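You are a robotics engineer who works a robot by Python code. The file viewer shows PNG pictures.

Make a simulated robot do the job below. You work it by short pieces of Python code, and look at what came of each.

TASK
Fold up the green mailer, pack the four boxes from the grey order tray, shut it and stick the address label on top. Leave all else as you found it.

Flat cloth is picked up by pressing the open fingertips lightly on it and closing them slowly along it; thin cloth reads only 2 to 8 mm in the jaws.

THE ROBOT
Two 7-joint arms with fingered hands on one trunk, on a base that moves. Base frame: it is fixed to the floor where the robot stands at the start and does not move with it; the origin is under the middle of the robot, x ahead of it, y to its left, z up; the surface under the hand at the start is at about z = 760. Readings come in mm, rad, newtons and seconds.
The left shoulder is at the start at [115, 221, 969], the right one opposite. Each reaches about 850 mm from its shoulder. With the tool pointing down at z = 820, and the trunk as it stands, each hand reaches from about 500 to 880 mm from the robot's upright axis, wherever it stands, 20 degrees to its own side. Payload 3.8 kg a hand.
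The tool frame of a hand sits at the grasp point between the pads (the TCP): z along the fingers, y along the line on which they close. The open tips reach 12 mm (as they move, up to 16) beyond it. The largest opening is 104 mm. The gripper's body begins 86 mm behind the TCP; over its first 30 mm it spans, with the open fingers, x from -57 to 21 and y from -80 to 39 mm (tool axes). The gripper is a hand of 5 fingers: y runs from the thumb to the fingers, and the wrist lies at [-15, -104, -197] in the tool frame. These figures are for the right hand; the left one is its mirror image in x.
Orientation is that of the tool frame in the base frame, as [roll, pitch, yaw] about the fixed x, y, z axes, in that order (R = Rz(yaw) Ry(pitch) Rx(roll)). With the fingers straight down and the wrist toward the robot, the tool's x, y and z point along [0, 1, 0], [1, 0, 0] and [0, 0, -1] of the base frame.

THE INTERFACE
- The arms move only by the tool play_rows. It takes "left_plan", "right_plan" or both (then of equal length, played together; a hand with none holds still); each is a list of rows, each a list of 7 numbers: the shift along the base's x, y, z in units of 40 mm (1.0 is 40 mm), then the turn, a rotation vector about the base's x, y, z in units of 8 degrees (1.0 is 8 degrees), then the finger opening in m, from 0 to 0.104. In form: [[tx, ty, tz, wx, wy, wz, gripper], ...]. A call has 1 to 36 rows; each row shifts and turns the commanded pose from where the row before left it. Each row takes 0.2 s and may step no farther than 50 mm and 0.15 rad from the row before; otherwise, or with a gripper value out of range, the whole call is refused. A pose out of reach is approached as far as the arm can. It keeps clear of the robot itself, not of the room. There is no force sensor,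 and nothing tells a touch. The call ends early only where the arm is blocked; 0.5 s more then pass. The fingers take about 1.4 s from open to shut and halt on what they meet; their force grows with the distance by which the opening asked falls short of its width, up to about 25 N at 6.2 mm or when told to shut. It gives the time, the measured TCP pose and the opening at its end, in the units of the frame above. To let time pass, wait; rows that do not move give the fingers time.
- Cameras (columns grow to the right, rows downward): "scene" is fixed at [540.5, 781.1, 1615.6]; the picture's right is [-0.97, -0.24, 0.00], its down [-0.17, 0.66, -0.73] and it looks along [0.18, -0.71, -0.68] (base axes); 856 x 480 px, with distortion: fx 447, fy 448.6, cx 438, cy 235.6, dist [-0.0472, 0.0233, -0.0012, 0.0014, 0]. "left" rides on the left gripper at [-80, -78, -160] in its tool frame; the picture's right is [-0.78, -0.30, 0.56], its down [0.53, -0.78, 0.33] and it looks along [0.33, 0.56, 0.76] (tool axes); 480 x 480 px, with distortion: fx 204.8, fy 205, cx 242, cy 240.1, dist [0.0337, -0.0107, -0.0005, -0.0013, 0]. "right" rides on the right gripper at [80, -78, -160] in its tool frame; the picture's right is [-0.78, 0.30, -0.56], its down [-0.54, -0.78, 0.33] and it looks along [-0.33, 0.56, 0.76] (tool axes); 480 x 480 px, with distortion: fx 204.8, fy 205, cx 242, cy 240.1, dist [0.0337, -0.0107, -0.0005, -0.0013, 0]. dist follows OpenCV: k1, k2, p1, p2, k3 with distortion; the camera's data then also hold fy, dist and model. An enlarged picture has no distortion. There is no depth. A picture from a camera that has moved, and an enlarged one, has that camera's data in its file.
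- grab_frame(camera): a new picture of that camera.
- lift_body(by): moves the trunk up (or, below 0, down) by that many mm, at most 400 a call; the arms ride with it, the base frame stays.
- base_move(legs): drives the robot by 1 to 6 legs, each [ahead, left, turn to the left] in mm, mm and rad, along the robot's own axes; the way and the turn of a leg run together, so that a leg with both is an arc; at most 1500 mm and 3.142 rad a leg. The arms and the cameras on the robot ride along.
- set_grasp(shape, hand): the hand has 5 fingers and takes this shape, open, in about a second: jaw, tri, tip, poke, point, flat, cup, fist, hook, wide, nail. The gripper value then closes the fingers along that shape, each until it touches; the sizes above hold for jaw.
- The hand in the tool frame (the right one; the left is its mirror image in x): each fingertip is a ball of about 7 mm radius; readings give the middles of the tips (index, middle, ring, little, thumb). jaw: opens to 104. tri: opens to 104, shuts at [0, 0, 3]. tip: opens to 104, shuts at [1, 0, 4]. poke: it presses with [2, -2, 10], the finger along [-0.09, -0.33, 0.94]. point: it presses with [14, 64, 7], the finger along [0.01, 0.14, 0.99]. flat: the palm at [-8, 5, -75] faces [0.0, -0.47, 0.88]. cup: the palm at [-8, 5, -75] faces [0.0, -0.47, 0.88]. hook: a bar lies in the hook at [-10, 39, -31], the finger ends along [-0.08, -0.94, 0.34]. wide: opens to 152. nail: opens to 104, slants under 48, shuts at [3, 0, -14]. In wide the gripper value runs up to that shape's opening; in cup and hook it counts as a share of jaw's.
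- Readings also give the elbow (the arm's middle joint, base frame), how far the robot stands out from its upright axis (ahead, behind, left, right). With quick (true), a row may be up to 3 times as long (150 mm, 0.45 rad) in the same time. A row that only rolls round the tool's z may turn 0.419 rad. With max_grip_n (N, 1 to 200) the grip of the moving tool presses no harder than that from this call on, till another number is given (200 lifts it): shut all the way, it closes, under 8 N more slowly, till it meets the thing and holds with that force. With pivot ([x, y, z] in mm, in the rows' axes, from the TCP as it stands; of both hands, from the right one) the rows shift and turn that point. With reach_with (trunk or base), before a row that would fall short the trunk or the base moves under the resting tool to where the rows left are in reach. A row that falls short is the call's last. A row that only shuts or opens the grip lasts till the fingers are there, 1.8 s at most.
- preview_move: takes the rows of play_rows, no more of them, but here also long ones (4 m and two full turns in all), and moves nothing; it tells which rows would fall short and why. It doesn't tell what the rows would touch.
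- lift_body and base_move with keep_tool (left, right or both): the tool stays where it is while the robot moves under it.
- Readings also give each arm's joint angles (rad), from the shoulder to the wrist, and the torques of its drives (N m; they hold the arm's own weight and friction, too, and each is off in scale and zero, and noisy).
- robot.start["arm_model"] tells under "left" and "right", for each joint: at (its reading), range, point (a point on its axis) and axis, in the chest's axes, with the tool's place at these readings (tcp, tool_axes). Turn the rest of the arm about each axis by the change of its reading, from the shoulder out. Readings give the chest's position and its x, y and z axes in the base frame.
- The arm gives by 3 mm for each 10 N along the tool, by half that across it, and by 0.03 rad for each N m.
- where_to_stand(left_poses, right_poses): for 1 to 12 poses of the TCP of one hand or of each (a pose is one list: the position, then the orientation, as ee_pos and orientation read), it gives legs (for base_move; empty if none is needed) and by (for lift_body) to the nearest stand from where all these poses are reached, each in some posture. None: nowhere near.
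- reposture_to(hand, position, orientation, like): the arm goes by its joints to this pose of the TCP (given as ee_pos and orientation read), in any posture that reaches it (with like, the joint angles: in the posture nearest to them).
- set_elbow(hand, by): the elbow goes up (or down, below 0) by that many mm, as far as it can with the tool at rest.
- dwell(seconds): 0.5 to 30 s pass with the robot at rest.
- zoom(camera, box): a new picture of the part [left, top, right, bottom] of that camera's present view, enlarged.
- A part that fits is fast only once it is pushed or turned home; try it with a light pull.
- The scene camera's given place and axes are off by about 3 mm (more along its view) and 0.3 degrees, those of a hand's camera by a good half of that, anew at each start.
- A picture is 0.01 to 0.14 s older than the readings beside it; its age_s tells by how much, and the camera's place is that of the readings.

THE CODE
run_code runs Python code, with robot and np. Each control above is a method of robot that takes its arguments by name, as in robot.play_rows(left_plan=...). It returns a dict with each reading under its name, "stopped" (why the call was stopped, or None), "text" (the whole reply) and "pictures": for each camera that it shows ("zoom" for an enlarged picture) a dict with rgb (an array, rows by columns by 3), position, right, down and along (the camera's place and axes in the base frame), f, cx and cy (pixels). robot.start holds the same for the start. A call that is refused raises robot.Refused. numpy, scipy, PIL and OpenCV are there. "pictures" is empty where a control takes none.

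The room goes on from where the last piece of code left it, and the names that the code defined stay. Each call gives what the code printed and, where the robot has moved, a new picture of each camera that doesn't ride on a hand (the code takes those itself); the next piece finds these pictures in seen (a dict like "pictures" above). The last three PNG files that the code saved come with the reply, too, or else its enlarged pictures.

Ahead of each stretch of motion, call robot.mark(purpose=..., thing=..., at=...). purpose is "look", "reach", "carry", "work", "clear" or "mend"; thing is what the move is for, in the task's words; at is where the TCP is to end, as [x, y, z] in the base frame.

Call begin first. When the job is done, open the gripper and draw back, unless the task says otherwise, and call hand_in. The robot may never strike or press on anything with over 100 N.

Request:
begin()

```text
The code runs in /workdir/runs/start0.
time_s: 0.0
left_ee_pos: [490.5, -93.5, 1055.6]
left_orientation: [3.133, -0.009, 1.58]
left_width: 103.7
left_shape: jaw
left_fingertips: [[-5.8, 58.4, 2.9], [10.8, 59.3, 5.1], [28.1, 60.1, -1.0], [43.1, 57.3, -19.4], [0.2, -59.4, 2.0]]
left_joint angles: [2.304, 0.124, -1.047, 1.641, 1.257, -2.044, 1.372]
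left_joint torques: [13.47, 1.58, 6.68, -1.32, -0.68, 0.05, 0.08]
left_elbow: [383.5, 229.1, 1085.9]
right_ee_pos: [399.6, -464.6, 950.1]
right_orientation: [-3.132, 0.003, 1.567]
right_width: 103.4
right_shape: jaw
right_fingertips: [[5.8, 58.1, 2.9], [-11.1, 58.5, 3.9], [-27.6, 59.4, 0.1], [-42.8, 57.1, -18.9], [0.1, -59.2, 2.2]]
right_joint angles: [1.384, 2.396, -0.667, 2.178, 2.15, -1.058, 0.017]
right_joint torques: [0.59, 3.54, 5.76, -4.27, -0.05, 0.92, 0.02]
right_elbow: [-43.2, -432.0, 1099.3]
trunk travel left (down, up): [-75.0, 381.0]
robot x, y, heading: [0.5, 2.0, -0.001]
stands out: [566.0, 368.0, 314.0, 529.0]
chest position: [92.1, -24.0, 987.8]
chest axes: [[0.9241, 0.0113, -0.3819], [-0.0021, 0.9997, 0.0245], [0.382, -0.0219, 0.9239]]
at 0 s; pictures: scene
```

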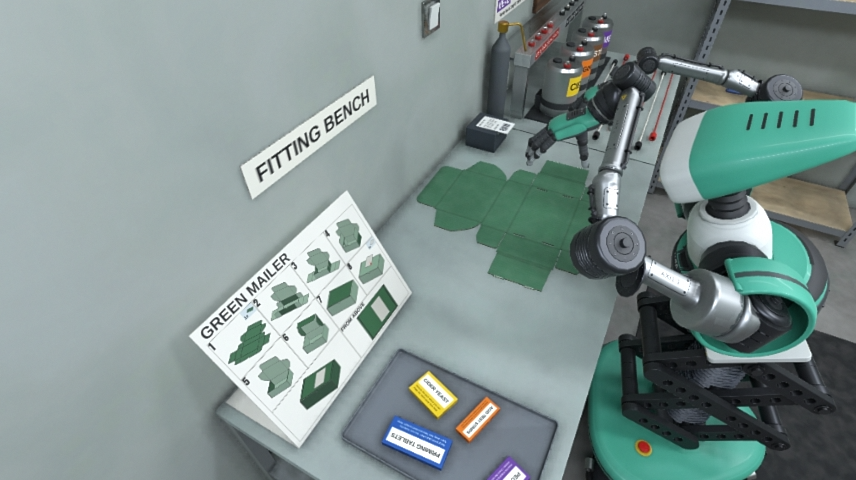

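```python
from PIL import Image
import cv2
print(robot.start.keys())
print(robot.start['pictures'].keys())
def save(p,name):
    Image.fromarray(np.asarray(p['rgb']).astype(np.uint8)).save(name)
z=robot.zoom(camera='scene',box=[180,180,420,450]); print(z['pictures']['zoom']['rgb'].shape); save(z['pictures']['zoom'],'card.png')
z2=robot.zoom(camera='scene',box=[400,130,620,310]); save(z2['pictures']['zoom'],'mailer.png')
z3=robot.zoom(camera='scene',box=[330,330,580,480]); save(z3['pictures']['zoom'],'tray.png')
print({k:v for k,v in z2['pictures']['zoom'].items() if k!='rgb'})
print({k:v for k,v in robot.start['pictures']['scene'].items() if k!='rgb'})
print(robot.start['arm_model'])
```

```text
dict_keys(['stopped', 'text', 'time_s', 'left_ee_pos', 'left_orientation', 'left_width', 'left_shape', 'left_fingertips', 'left_joint angles', 'left_joint torques', 'left_elbow', 'right_ee_pos', 'right_orientation', 'right_width', 'right_shape', 'right_fingertips', 'right_joint angles', 'right_joint torques', 'right_elbow', 'trunk travel left (down, up)', 'robot x, y, heading', 'stands out', 'chest position', 'chest axes', 'pictures', 'arm_model'])
dict_keys(['scene', 'right', 'left'])
(479, 856, 3)
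{'position': array([ 540.5,  781.1, 1615.6]), 'right': array([-0.9698, -0.2439,  0.    ]), 'down': array([-0.1668,  0.6633, -0.7295]), 'along': array([ 0.1779, -0.7075, -0.6839]), 'f': 1184.9, 'cx': 235.5, 'cy': 280.7, 'age_s': 0.089}
{'position': array([ 540.5,  781.1, 1615.6]), 'right': array([-0.9698, -0.2439,  0.    ]), 'down': array([-0.1668,  0.6633, -0.7295]), 'along': array([ 0.1779, -0.7075, -0.6839]), 'f': 447.0, 'cx': 438.0, 'cy': 235.6, 'fy': 448.6, 'dist': array([-0.0472,  0.0233, -0.0012,  0.0014,  0.    ]), 'model': 'radial', 'age_s': 0.089}
{'left': {'at': [2.30349, 0.12374, -1.04737, 1.64131, 1.25734, -2.04308, 1.37253], 'range': [[-1.15192, 2.96706], [-0.40143, 2.56563], [-2.56563, 2.56563], [0.03491, 2.51327], [-2.86234, 2.86234], [-2.00713, 2.00713], [-3.00197, 3.00197]], 'point': [[30.2, 175.7, -12.8], [30.8, 244.7, -14.4], [94.7, 256.2, 44.4], [235.8, 258.1, 195.3], [223.2, 170.6, 259.1], [151.8, -19.9, 350.6], [199.8, -21.4, 323.8]], 'axis': [[-0.0094, -0.9997, 0.0227], [-0.6794, 0.023, 0.7334], [-0.7292, -0.1318, -0.6715], [0.6291, -0.5152, -0.5821], [0.3199, 0.8541, -0.4102], [-0.48, -0.2272, -0.8473], [-0.873, 0.0281, 0.487]], 'slides': [False, False, False, False, False, False, False], 'tcp': [326.9, -42.2, 213.1], 'tool_axes': [[0.0095, 0.9991, -0.0407], [0.9148, 0.0077, 0.4037], [0.4037, -0.0411, -0.914]]}, 'right': {'at': [1.38387, 2.39616, -0.66654, 2.178, 2.15025, -1.05697, 0.01833], 'range': [[-1.15192, 2.96706], [-0.40143, 2.56563], [-2.56563, 2.56563], [0.03491, 2.51327], [-2.86234, 2.86234], [-2.00713, 2.00713], [-3.00197, 3.00197]], 'point': [[27.3, -128.4, -5.9], [26.7, -197.4, -4.4], [-37.3, -256.0, 8.0], [-170.5, -405.7, 58.0], [-88.4, -427.6, 126.4], [104.1, -423.8, 238.9], [151.6, -426.2, 211.3]], 'axis': [[-0.0094, -0.9997, 0.0227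], [-0.1718, -0.0207, -0.9849], [-0.7302, -0.6685, 0.1414], [-0.4136, 0.5972, 0.6873], [0.8633, 0.0174, 0.5044], [-0.0156, -0.998, 0.061], [0.8636, -0.0442, -0.5022]], 'slides': [False, False, False, False, False, False, False], 'tcp': [277.0, -419.5, 97.1], 'tool_axes': [[0.0248, 0.9987, -0.0452], [0.9219, -0.0054, 0.3875], [0.3867, -0.0513, -0.9208]]}}
at 0 s; pictures: card.png, mailer.png, tray.png
```

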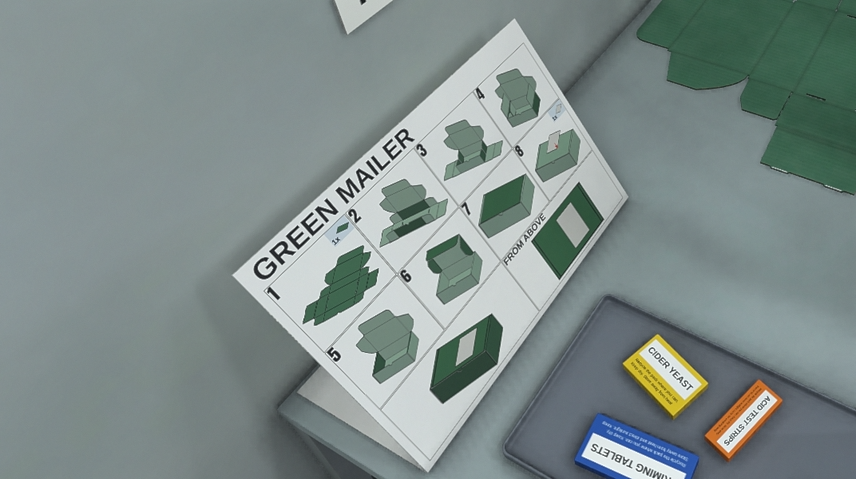

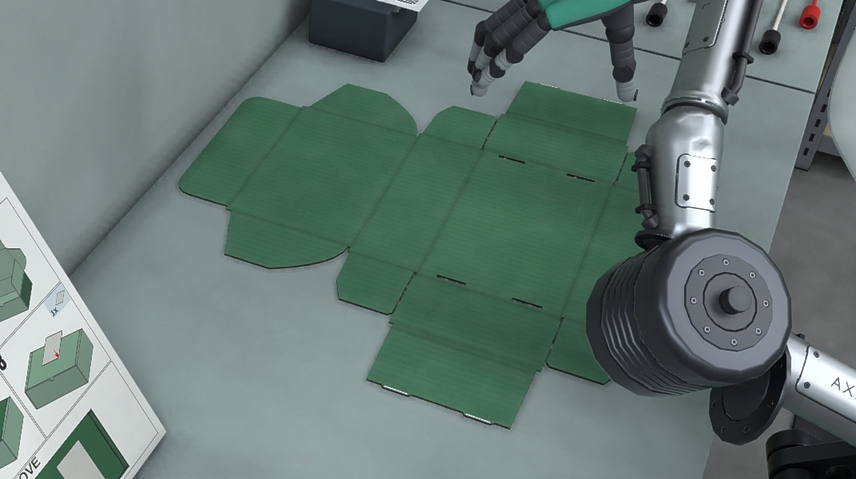

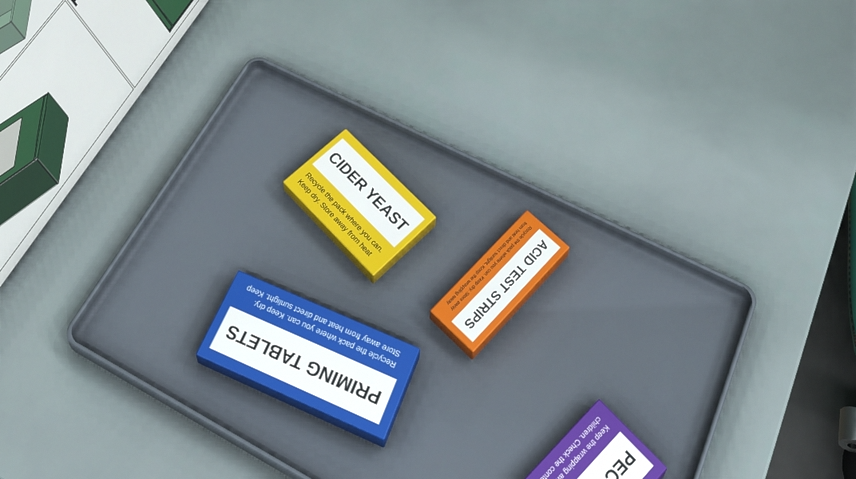

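```python
save(robot.start['pictures']['left'],'l0.png'); save(robot.start['pictures']['right'],'r0.png')
# rectify the card
def pxpt(p,P):
    P=np.atleast_2d(np.array(P,float)); d=P-p['position']
    c=np.stack([d@p['right'],d@p['down'],d@p['along']],1)
    x=c[:,0]/c[:,2]; y=c[:,1]/c[:,2]
    if 'dist' in p:
        k1,k2,p1,p2,k3=p['dist']; r2=x*x+y*y; ra=1+k1*r2+k2*r2*r2+k3*r2**3
        x,y=x*ra+2*p1*x*y+p2*(r2+2*x*x), y*ra+p1*(r2+2*y*y)+2*p2*x*y
    return np.stack([p['f']*x+p['cx'],p.get('fy',p['f'])*y+p['cy']],1)
def ray(p,uv):
    uv=np.array(uv,float)
    K=np.array([[p['f'],0,p['cx']],[0,p.get('fy',p['f']),p['cy']],[0,0,1]])
    n=cv2.undistortPoints(uv.reshape(-1,1,2),K,np.array(p.get('dist',np.zeros(5)),float)).reshape(2)
    d=n[0]*np.array(p['right'])+n[1]*np.array(p['down'])+np.array(p['along'])
    return d/np.linalg.norm(d)
def onz(p,uv,z):
    d=ray(p,uv); o=np.array(p['position']); return o+d*(z-o[2])/d[2]
def tri(p1,uv1,p2,uv2):
    o1,o2=np.array(p1['position']),np.array(p2['position']); d1,d2=ray(p1,uv1),ray(p2,uv2)
    t=np.linalg.lstsq(np.stack([d1,-d2],1),o2-o1,rcond=None)[0]
    a,b=o1+t[0]*d1,o2+t[1]*d2
    return (a+b)/2,np.linalg.norm(a-b)
za=robot.zoom(camera='scene',box=[190,190,400,400])
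cardz=z['pictures']['zoom']
src=np.float32([[233,274],[514,18],[628,198],[428,472]])
zs=[]
out=np.zeros((1000,1500,3),np.uint8)
H=cv2.getPerspectiveTransform(np.float32([[0,0],[1500,0],[1500,1000],[0,1000]]),src)
uu,vv=np.meshgrid(np.arange(1500),np.arange(1000))
q=cv2.perspectiveTransform(np.stack([uu,vv],-1).reshape(-1,1,2).astype(np.float32),H).reshape(-1,2)
d=((q[:,0]-cardz['cx'])/cardz['f'])[:,None]*cardz['right']+((q[:,1]-cardz['cy'])/cardz['f'])[:,None]*cardz['down']+cardz['along']
P=cardz['position']+1000*d
for box in [[180,280,300,360],[220,340,340,420],[260,380,340,450],[260,270,380,350],[260,230,380,300],[310,180,390,250],[320,220,420,300],[320,270,420,350],[290,320,390,400]]:
    p=robot.zoom(camera='scene',box=box)['pictures']['zoom']
    uv=pxpt(p,P).astype(np.float32).reshape(1000,1500,2)
    im=cv2.remap(p['rgb'],uv[...,0],uv[...,1],cv2.INTER_CUBIC)
    m=(uv[...,0]>2)&(uv[...,0]<p['rgb'].shape[1]-3)&(uv[...,1]>2)&(uv[...,1]<p['rgb'].shape[0]-3)
    out[m]=im[m]
Image.fromarray(out).save('cardrect.png')
```

```text
at 0 s; pictures: l0.png, r0.png, cardrect.png
```

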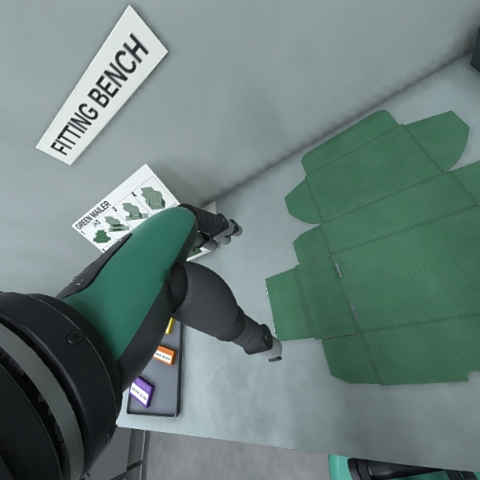

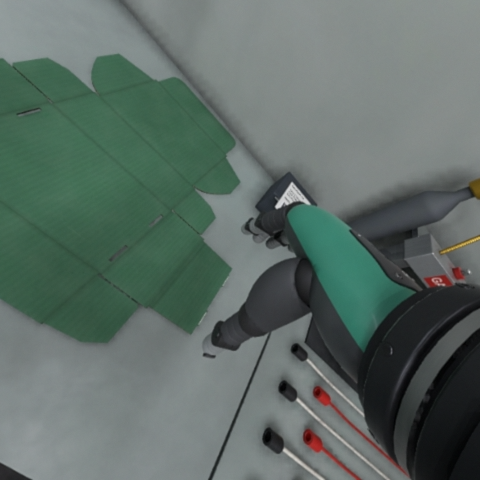

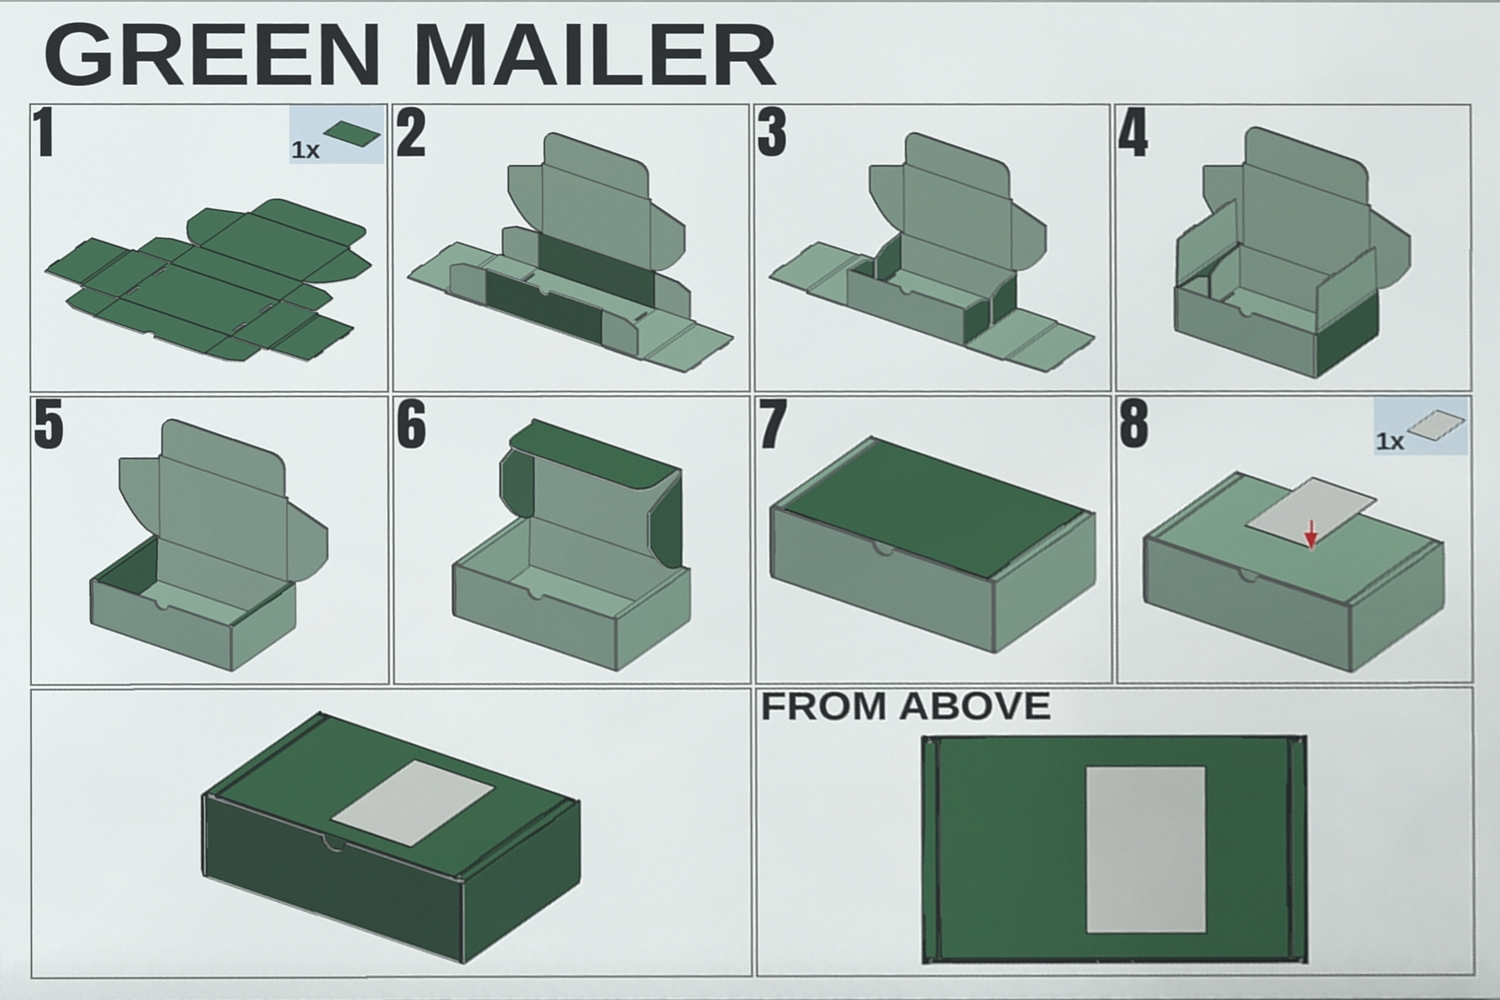

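```python
def ortho(ps,x0,x1,y0,y1,z,s=2.0,grid=50,name=None):
    # picture: up = +x, left = +y
    if isinstance(ps,dict): ps=[ps]
    W=int((y1-y0)*s); Hh=int((x1-x0)*s)
    uu,vv=np.meshgrid(np.arange(W),np.arange(Hh))
    P=np.stack([x1-vv/s,y1-uu/s,np.full(uu.shape,z,float)],-1).reshape(-1,3)
    out=np.zeros((Hh,W,3),np.uint8)
    for p in ps:
        uv=pxpt(p,P).astype(np.float32).reshape(Hh,W,2)
        dep=((P-p['position'])@p['along']).reshape(Hh,W)
        rr=(np.linalg.norm(P-p['position'],axis=1).reshape(Hh,W))
        im=cv2.remap(np.asarray(p['rgb']),uv[...,0],uv[...,1],cv2.INTER_CUBIC)
        m=(dep>0.45*rr)&(uv[...,0]>1)&(uv[...,0]<p['rgb'].shape[1]-2)&(uv[...,1]>1)&(uv[...,1]<p['rgb'].shape[0]-2)
        out[m]=im[m]
    if grid:
        ov=out.copy()
        for x in range(int(np.ceil(x0/grid))*grid,int(x1)+1,grid):
            v=int(round((x1-x)*s)); cv2.line(ov,(0,v),(W,v),(255,255,0),1); cv2.putText(out,str(x),(2,v-2),0,0.45,(255,0,0),1); cv2.putText(ov,str(x),(2,v-2),0,0.45,(255,0,0),1)
        for y in range(int(np.ceil(y0/grid))*grid,int(y1)+1,grid):
            u=int(round((y1-y)*s)); cv2.line(ov,(u,0),(u,Hh),(255,255,0),1); cv2.putText(out,str(y),(u+2,12),0,0.45,(255,0,0),1); cv2.putText(ov,str(y),(u+2,12),0,0.45,(255,0,0),1)
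        out=cv2.addWeighted(out,0.75,ov,0.25,0)
    if name: Image.fromarray(out).save(name)
    return out
def zooms(cam,boxes): return [robot.zoom(camera=cam,box=list(map(int,b)))['pictures']['zoom'] for b in boxes]
S0=[robot.start['pictures']['scene']]+zooms('scene',[[400,130,540,220],[480,130,620,220],[400,190,540,280],[470,220,610,310]])
L0=[robot.start['pictures']['left']]+zooms('left',[[260,90,480,310],[260,200,480,420]])
R0=[robot.start['pictures']['right']]+zooms('right',[[0,40,240,280],[0,130,240,370]])
ortho(S0,280,860,-480,220,762,2,name='os.png');ortho(L0,280,860,-480,220,762,2,name='ol.png');ortho(R0,280,860,-480,220,762,2,name='or.png');
```

```text
at 0 s; pictures: os.png, ol.png, or.png
```

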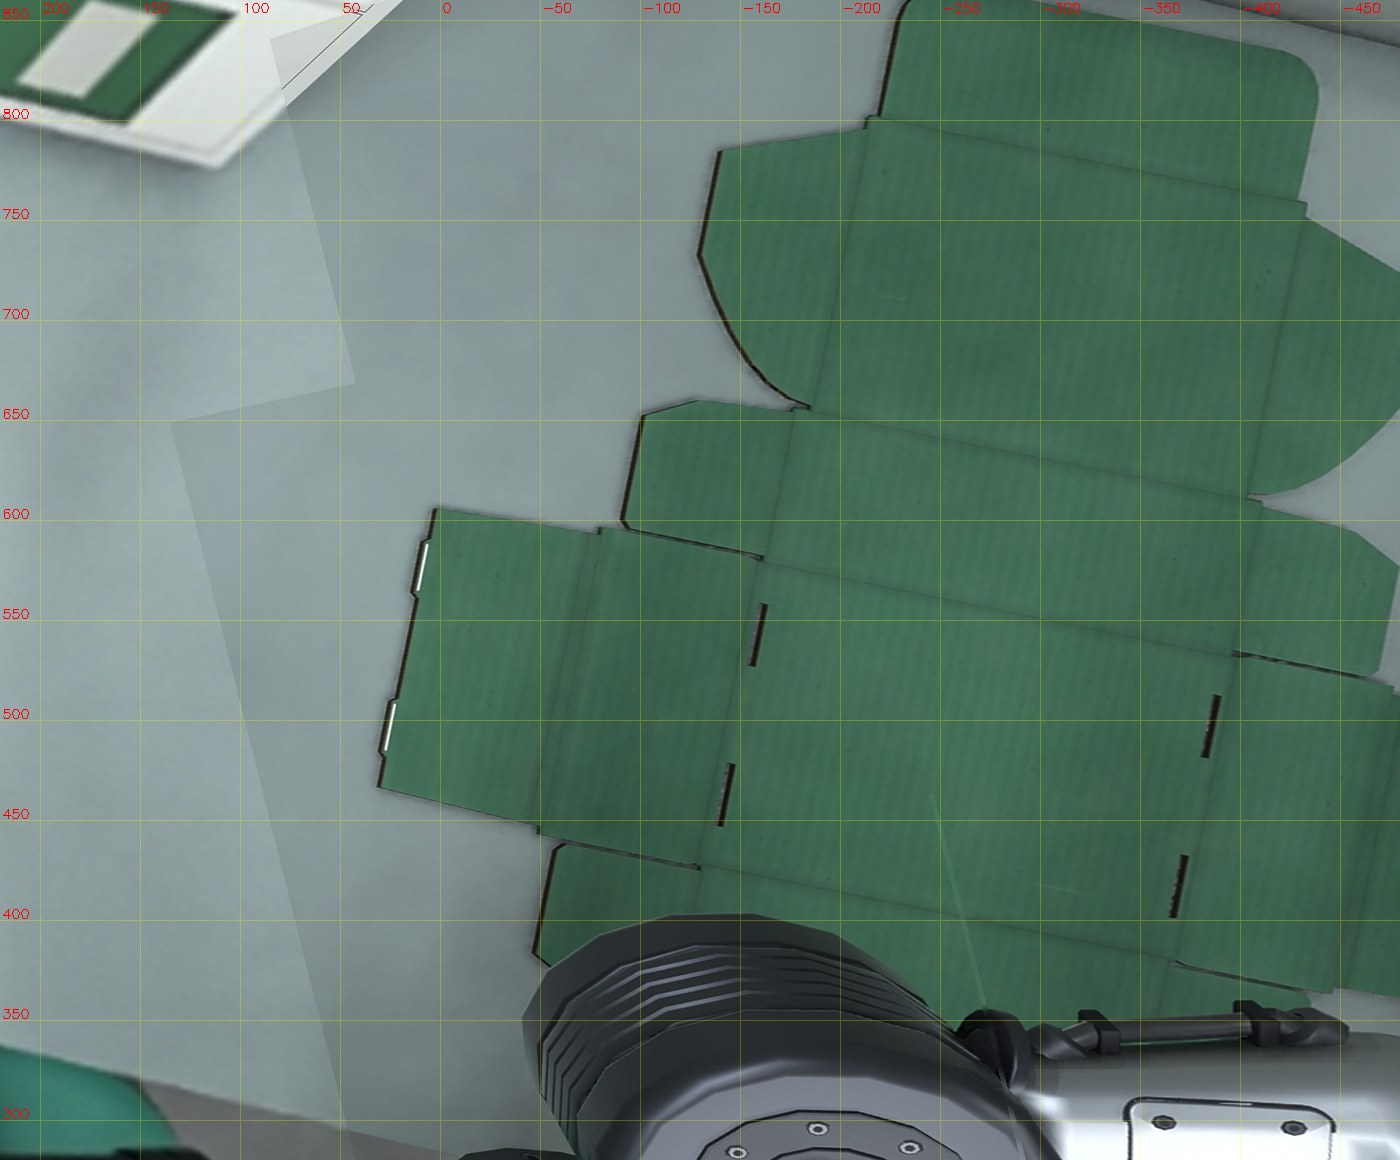

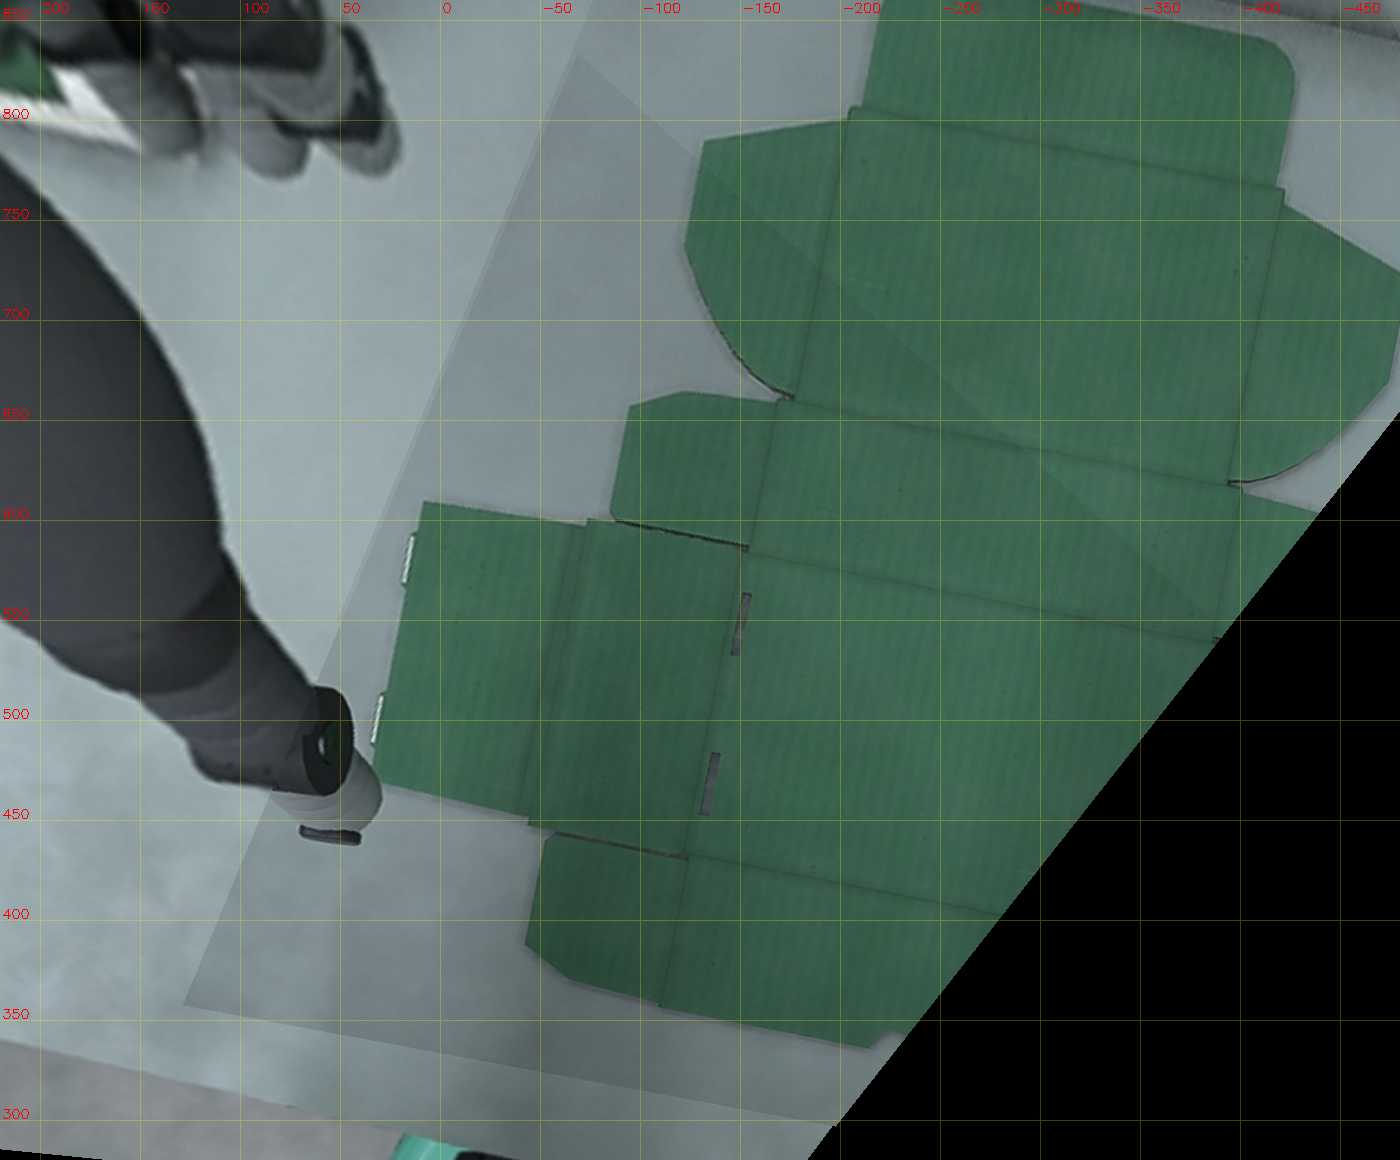

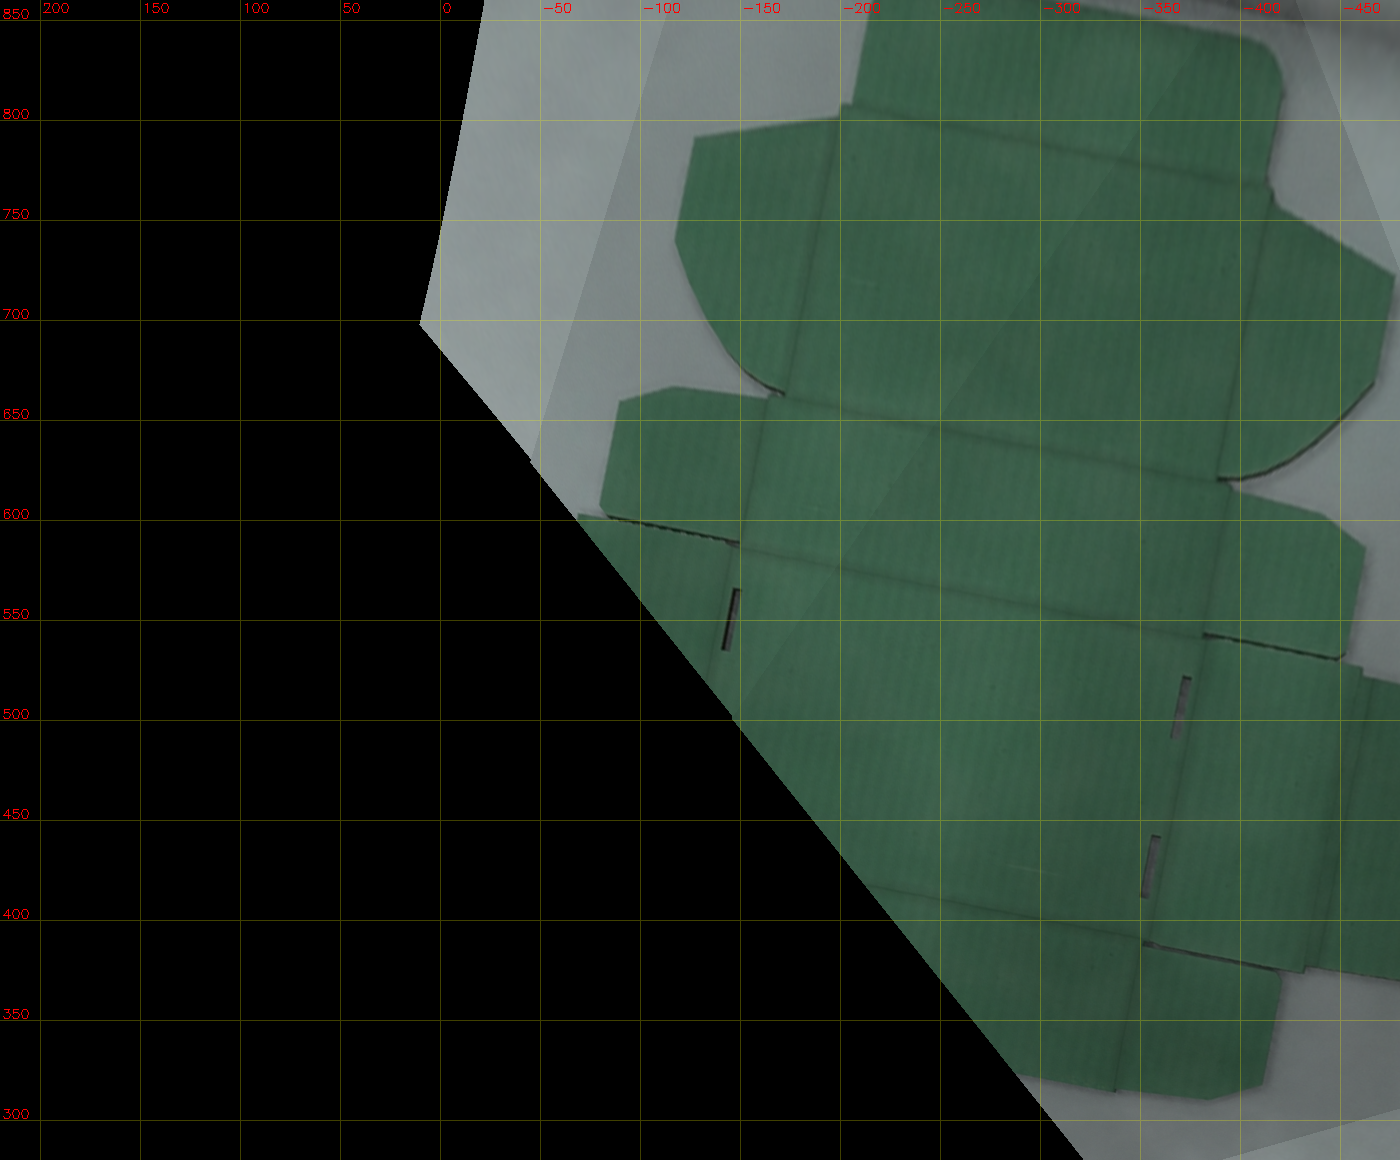

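```python
def o2w(uv,x1=860,y1=220,s=2,z=762): return np.array([x1-uv[1]/s,y1-uv[0]/s,z])
def multi(cams,pts):
    A=np.zeros((3,3)); b=np.zeros(3); rs=[]
    for c,P in zip(cams,pts):
        o=np.array(c['position']); d=(P-o)/np.linalg.norm(P-o); M=np.eye(3)-np.outer(d,d); A+=M; b+=M@o; rs.append((o,M))
    X=np.linalg.solve(A,b); return X,[round(float(np.linalg.norm(M@(X-o))),1) for o,M in rs]
C={'A':[(866,117),(850,107),(840,103)],'B':[(810,407),(794,399),(785,394)],'C':[(762,560),(748,549),(739,544)],'D':[(1234,654),(1214,639),(1204,635)],'E':[(765,603),(747,594),(737,589)],'F':[(1306,203),(1284,190),(1273,187)],'G':[(719,152),(705,141),(695,137)]}
for k,v in C.items():
    P=[o2w(q) for q in v]
    print(k,multi([S0[0],L0[0],R0[0]],P),multi([L0[0],R0[0]],P[1:]))
print(L0[0]['position'],R0[0]['position'])
S1=[robot.start['pictures']['scene']]
ortho(S1,100,1100,-1100,900,762,0.8,grid=100,name='wide.png');
zz=robot.zoom(camera='scene',box=[450,100,540,160]); save(zz['pictures']['zoom'],'label.png')
zz2=robot.zoom(camera='right',box=[240,160,340,260]); save(zz2['pictures']['zoom'],'label2.png')
```

```text
A (array([ 799.14911641, -204.12477911,  769.56670519]), [0.0, 0.7, 0.7]) (array([ 799.19107581, -204.10396965,  769.49833256]), [0.7, 0.7])
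B (array([ 655.91090469, -176.91077055,  769.430664  ]), [0.5, 0.5, 0.1]) (array([ 656.38567993, -176.86669695,  769.14304478]), [0.2, 0.2])
C (array([ 581.50879498, -154.21721498,  769.34730879]), [2.0, 1.1, 0.9]) (array([ 582.70996869, -154.31339133,  769.16963575]), [0.1, 0.1])
D (array([ 535.07806754, -381.48115029,  773.94113395]), [2.1, 2.0, 0.6]) (array([ 537.45354748, -382.34541931,  771.09918219]), [0.6, 0.6])
E (array([ 559.41668373, -153.9005261 ,  770.33371178]), [1.2, 0.8, 0.4]) (array([ 560.26959153, -153.82202809,  769.86187073]), [0.1, 0.1])
F (array([ 755.32736939, -415.93144617,  772.92842525]), [0.9, 1.0, 1.6]) (array([ 757.23401915, -416.36225833,  770.55501941]), [1.1, 1.1])
G (array([ 782.62194999, -132.72633223,  768.93996599]), [0.7, 1.0, 0.3]) (array([ 782.80173977, -132.8757741 ,  769.21023018]), [0.7, 0.7])
[ 413.2 -176.  1215.7] [ 325.8 -383.7 1112.4]
at 0 s; pictures: wide.png, label.png, label2.png
```

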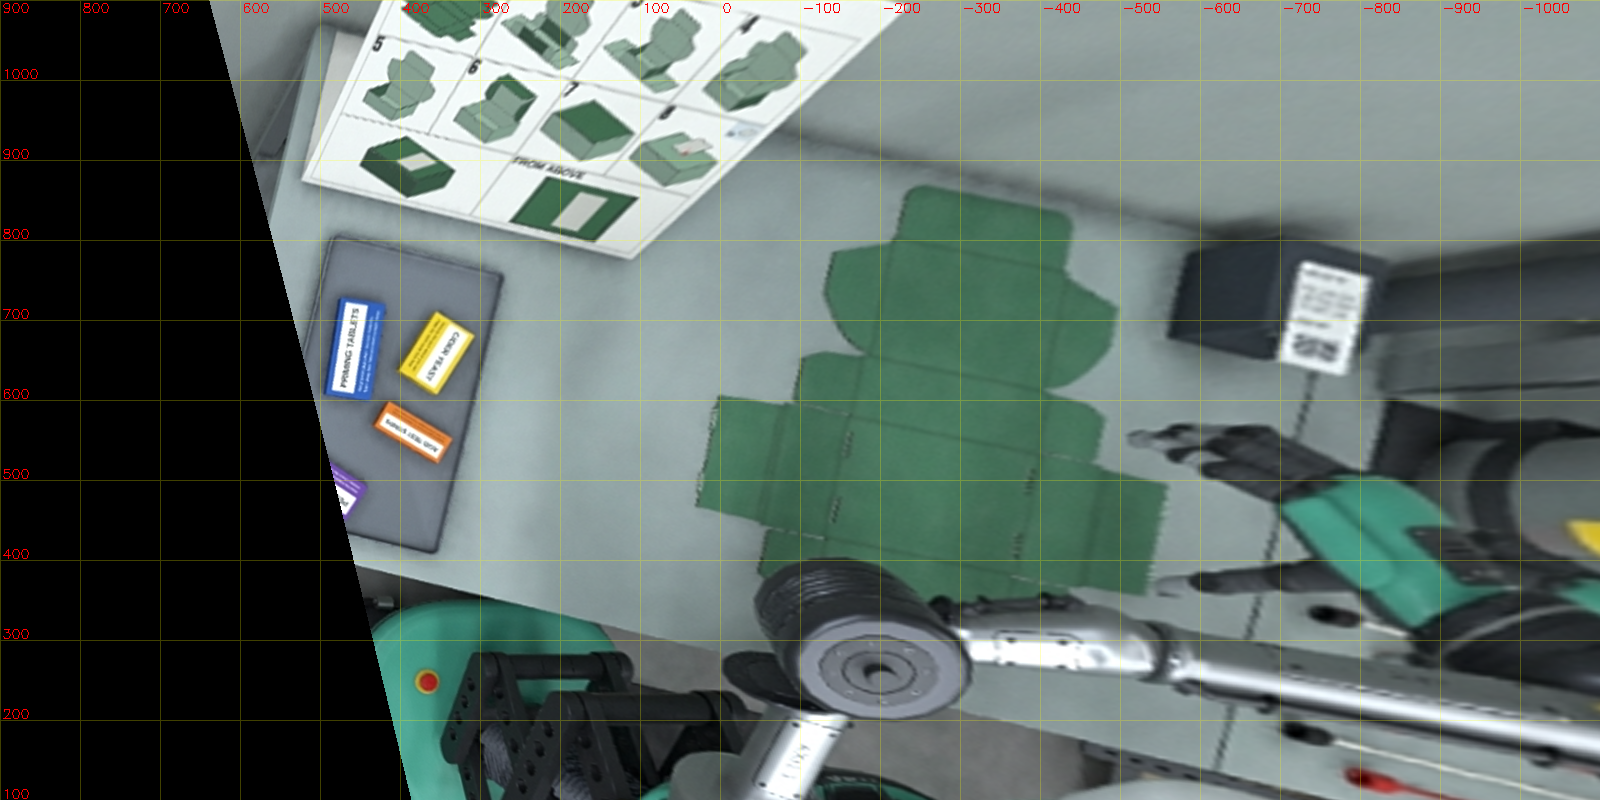

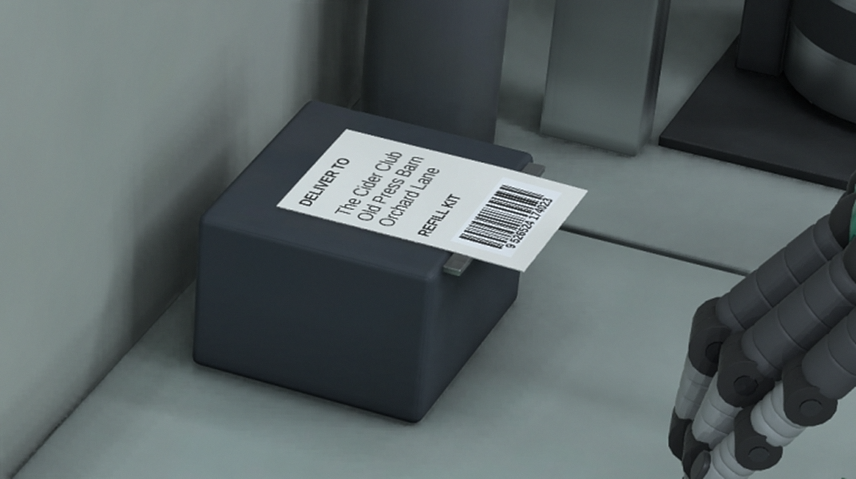

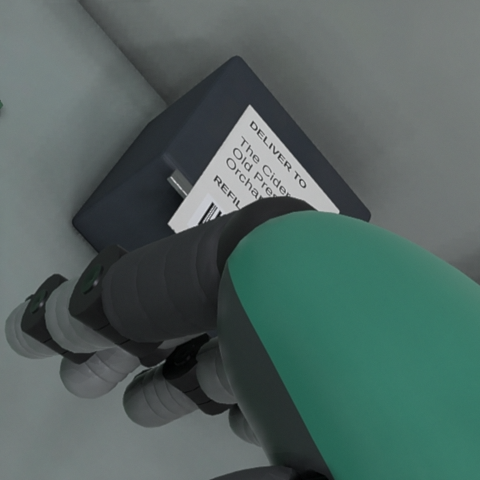

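```python
from scipy.spatial.transform import Rotation as Rot
TH=np.radians(-11.2); O=np.array([485.,-253.5,0])
def BR(): return np.array([[np.cos(TH),-np.sin(TH),0],[np.sin(TH),np.cos(TH),0],[0,0,1]])
def b2w(p): return np.array(p,float)@BR().T+O
def w2b(p): return (np.array(p,float)-O)@BR()
def camb(p):
    q=dict(p); q['position']=w2b(p['position'])
    for k in ('right','down','along'): q[k]=np.array(p[k])@BR()
    return q
def orthob(ps,*a,**k):
    if isinstance(ps,dict): ps=[ps]
    return ortho([camb(p) for p in ps],*a,**k)
orthob(S0,-180,400,-320,320,771,2.2,grid=20,name='os.png');orthob(L0,-180,400,-320,320,769.5,2.2,grid=20,name='ol.png');orthob(R0,-180,400,-320,320,769.5,2.2,grid=20,name='or.png');
```

```text
at 0 s; pictures: os.png, ol.png, or.png
```

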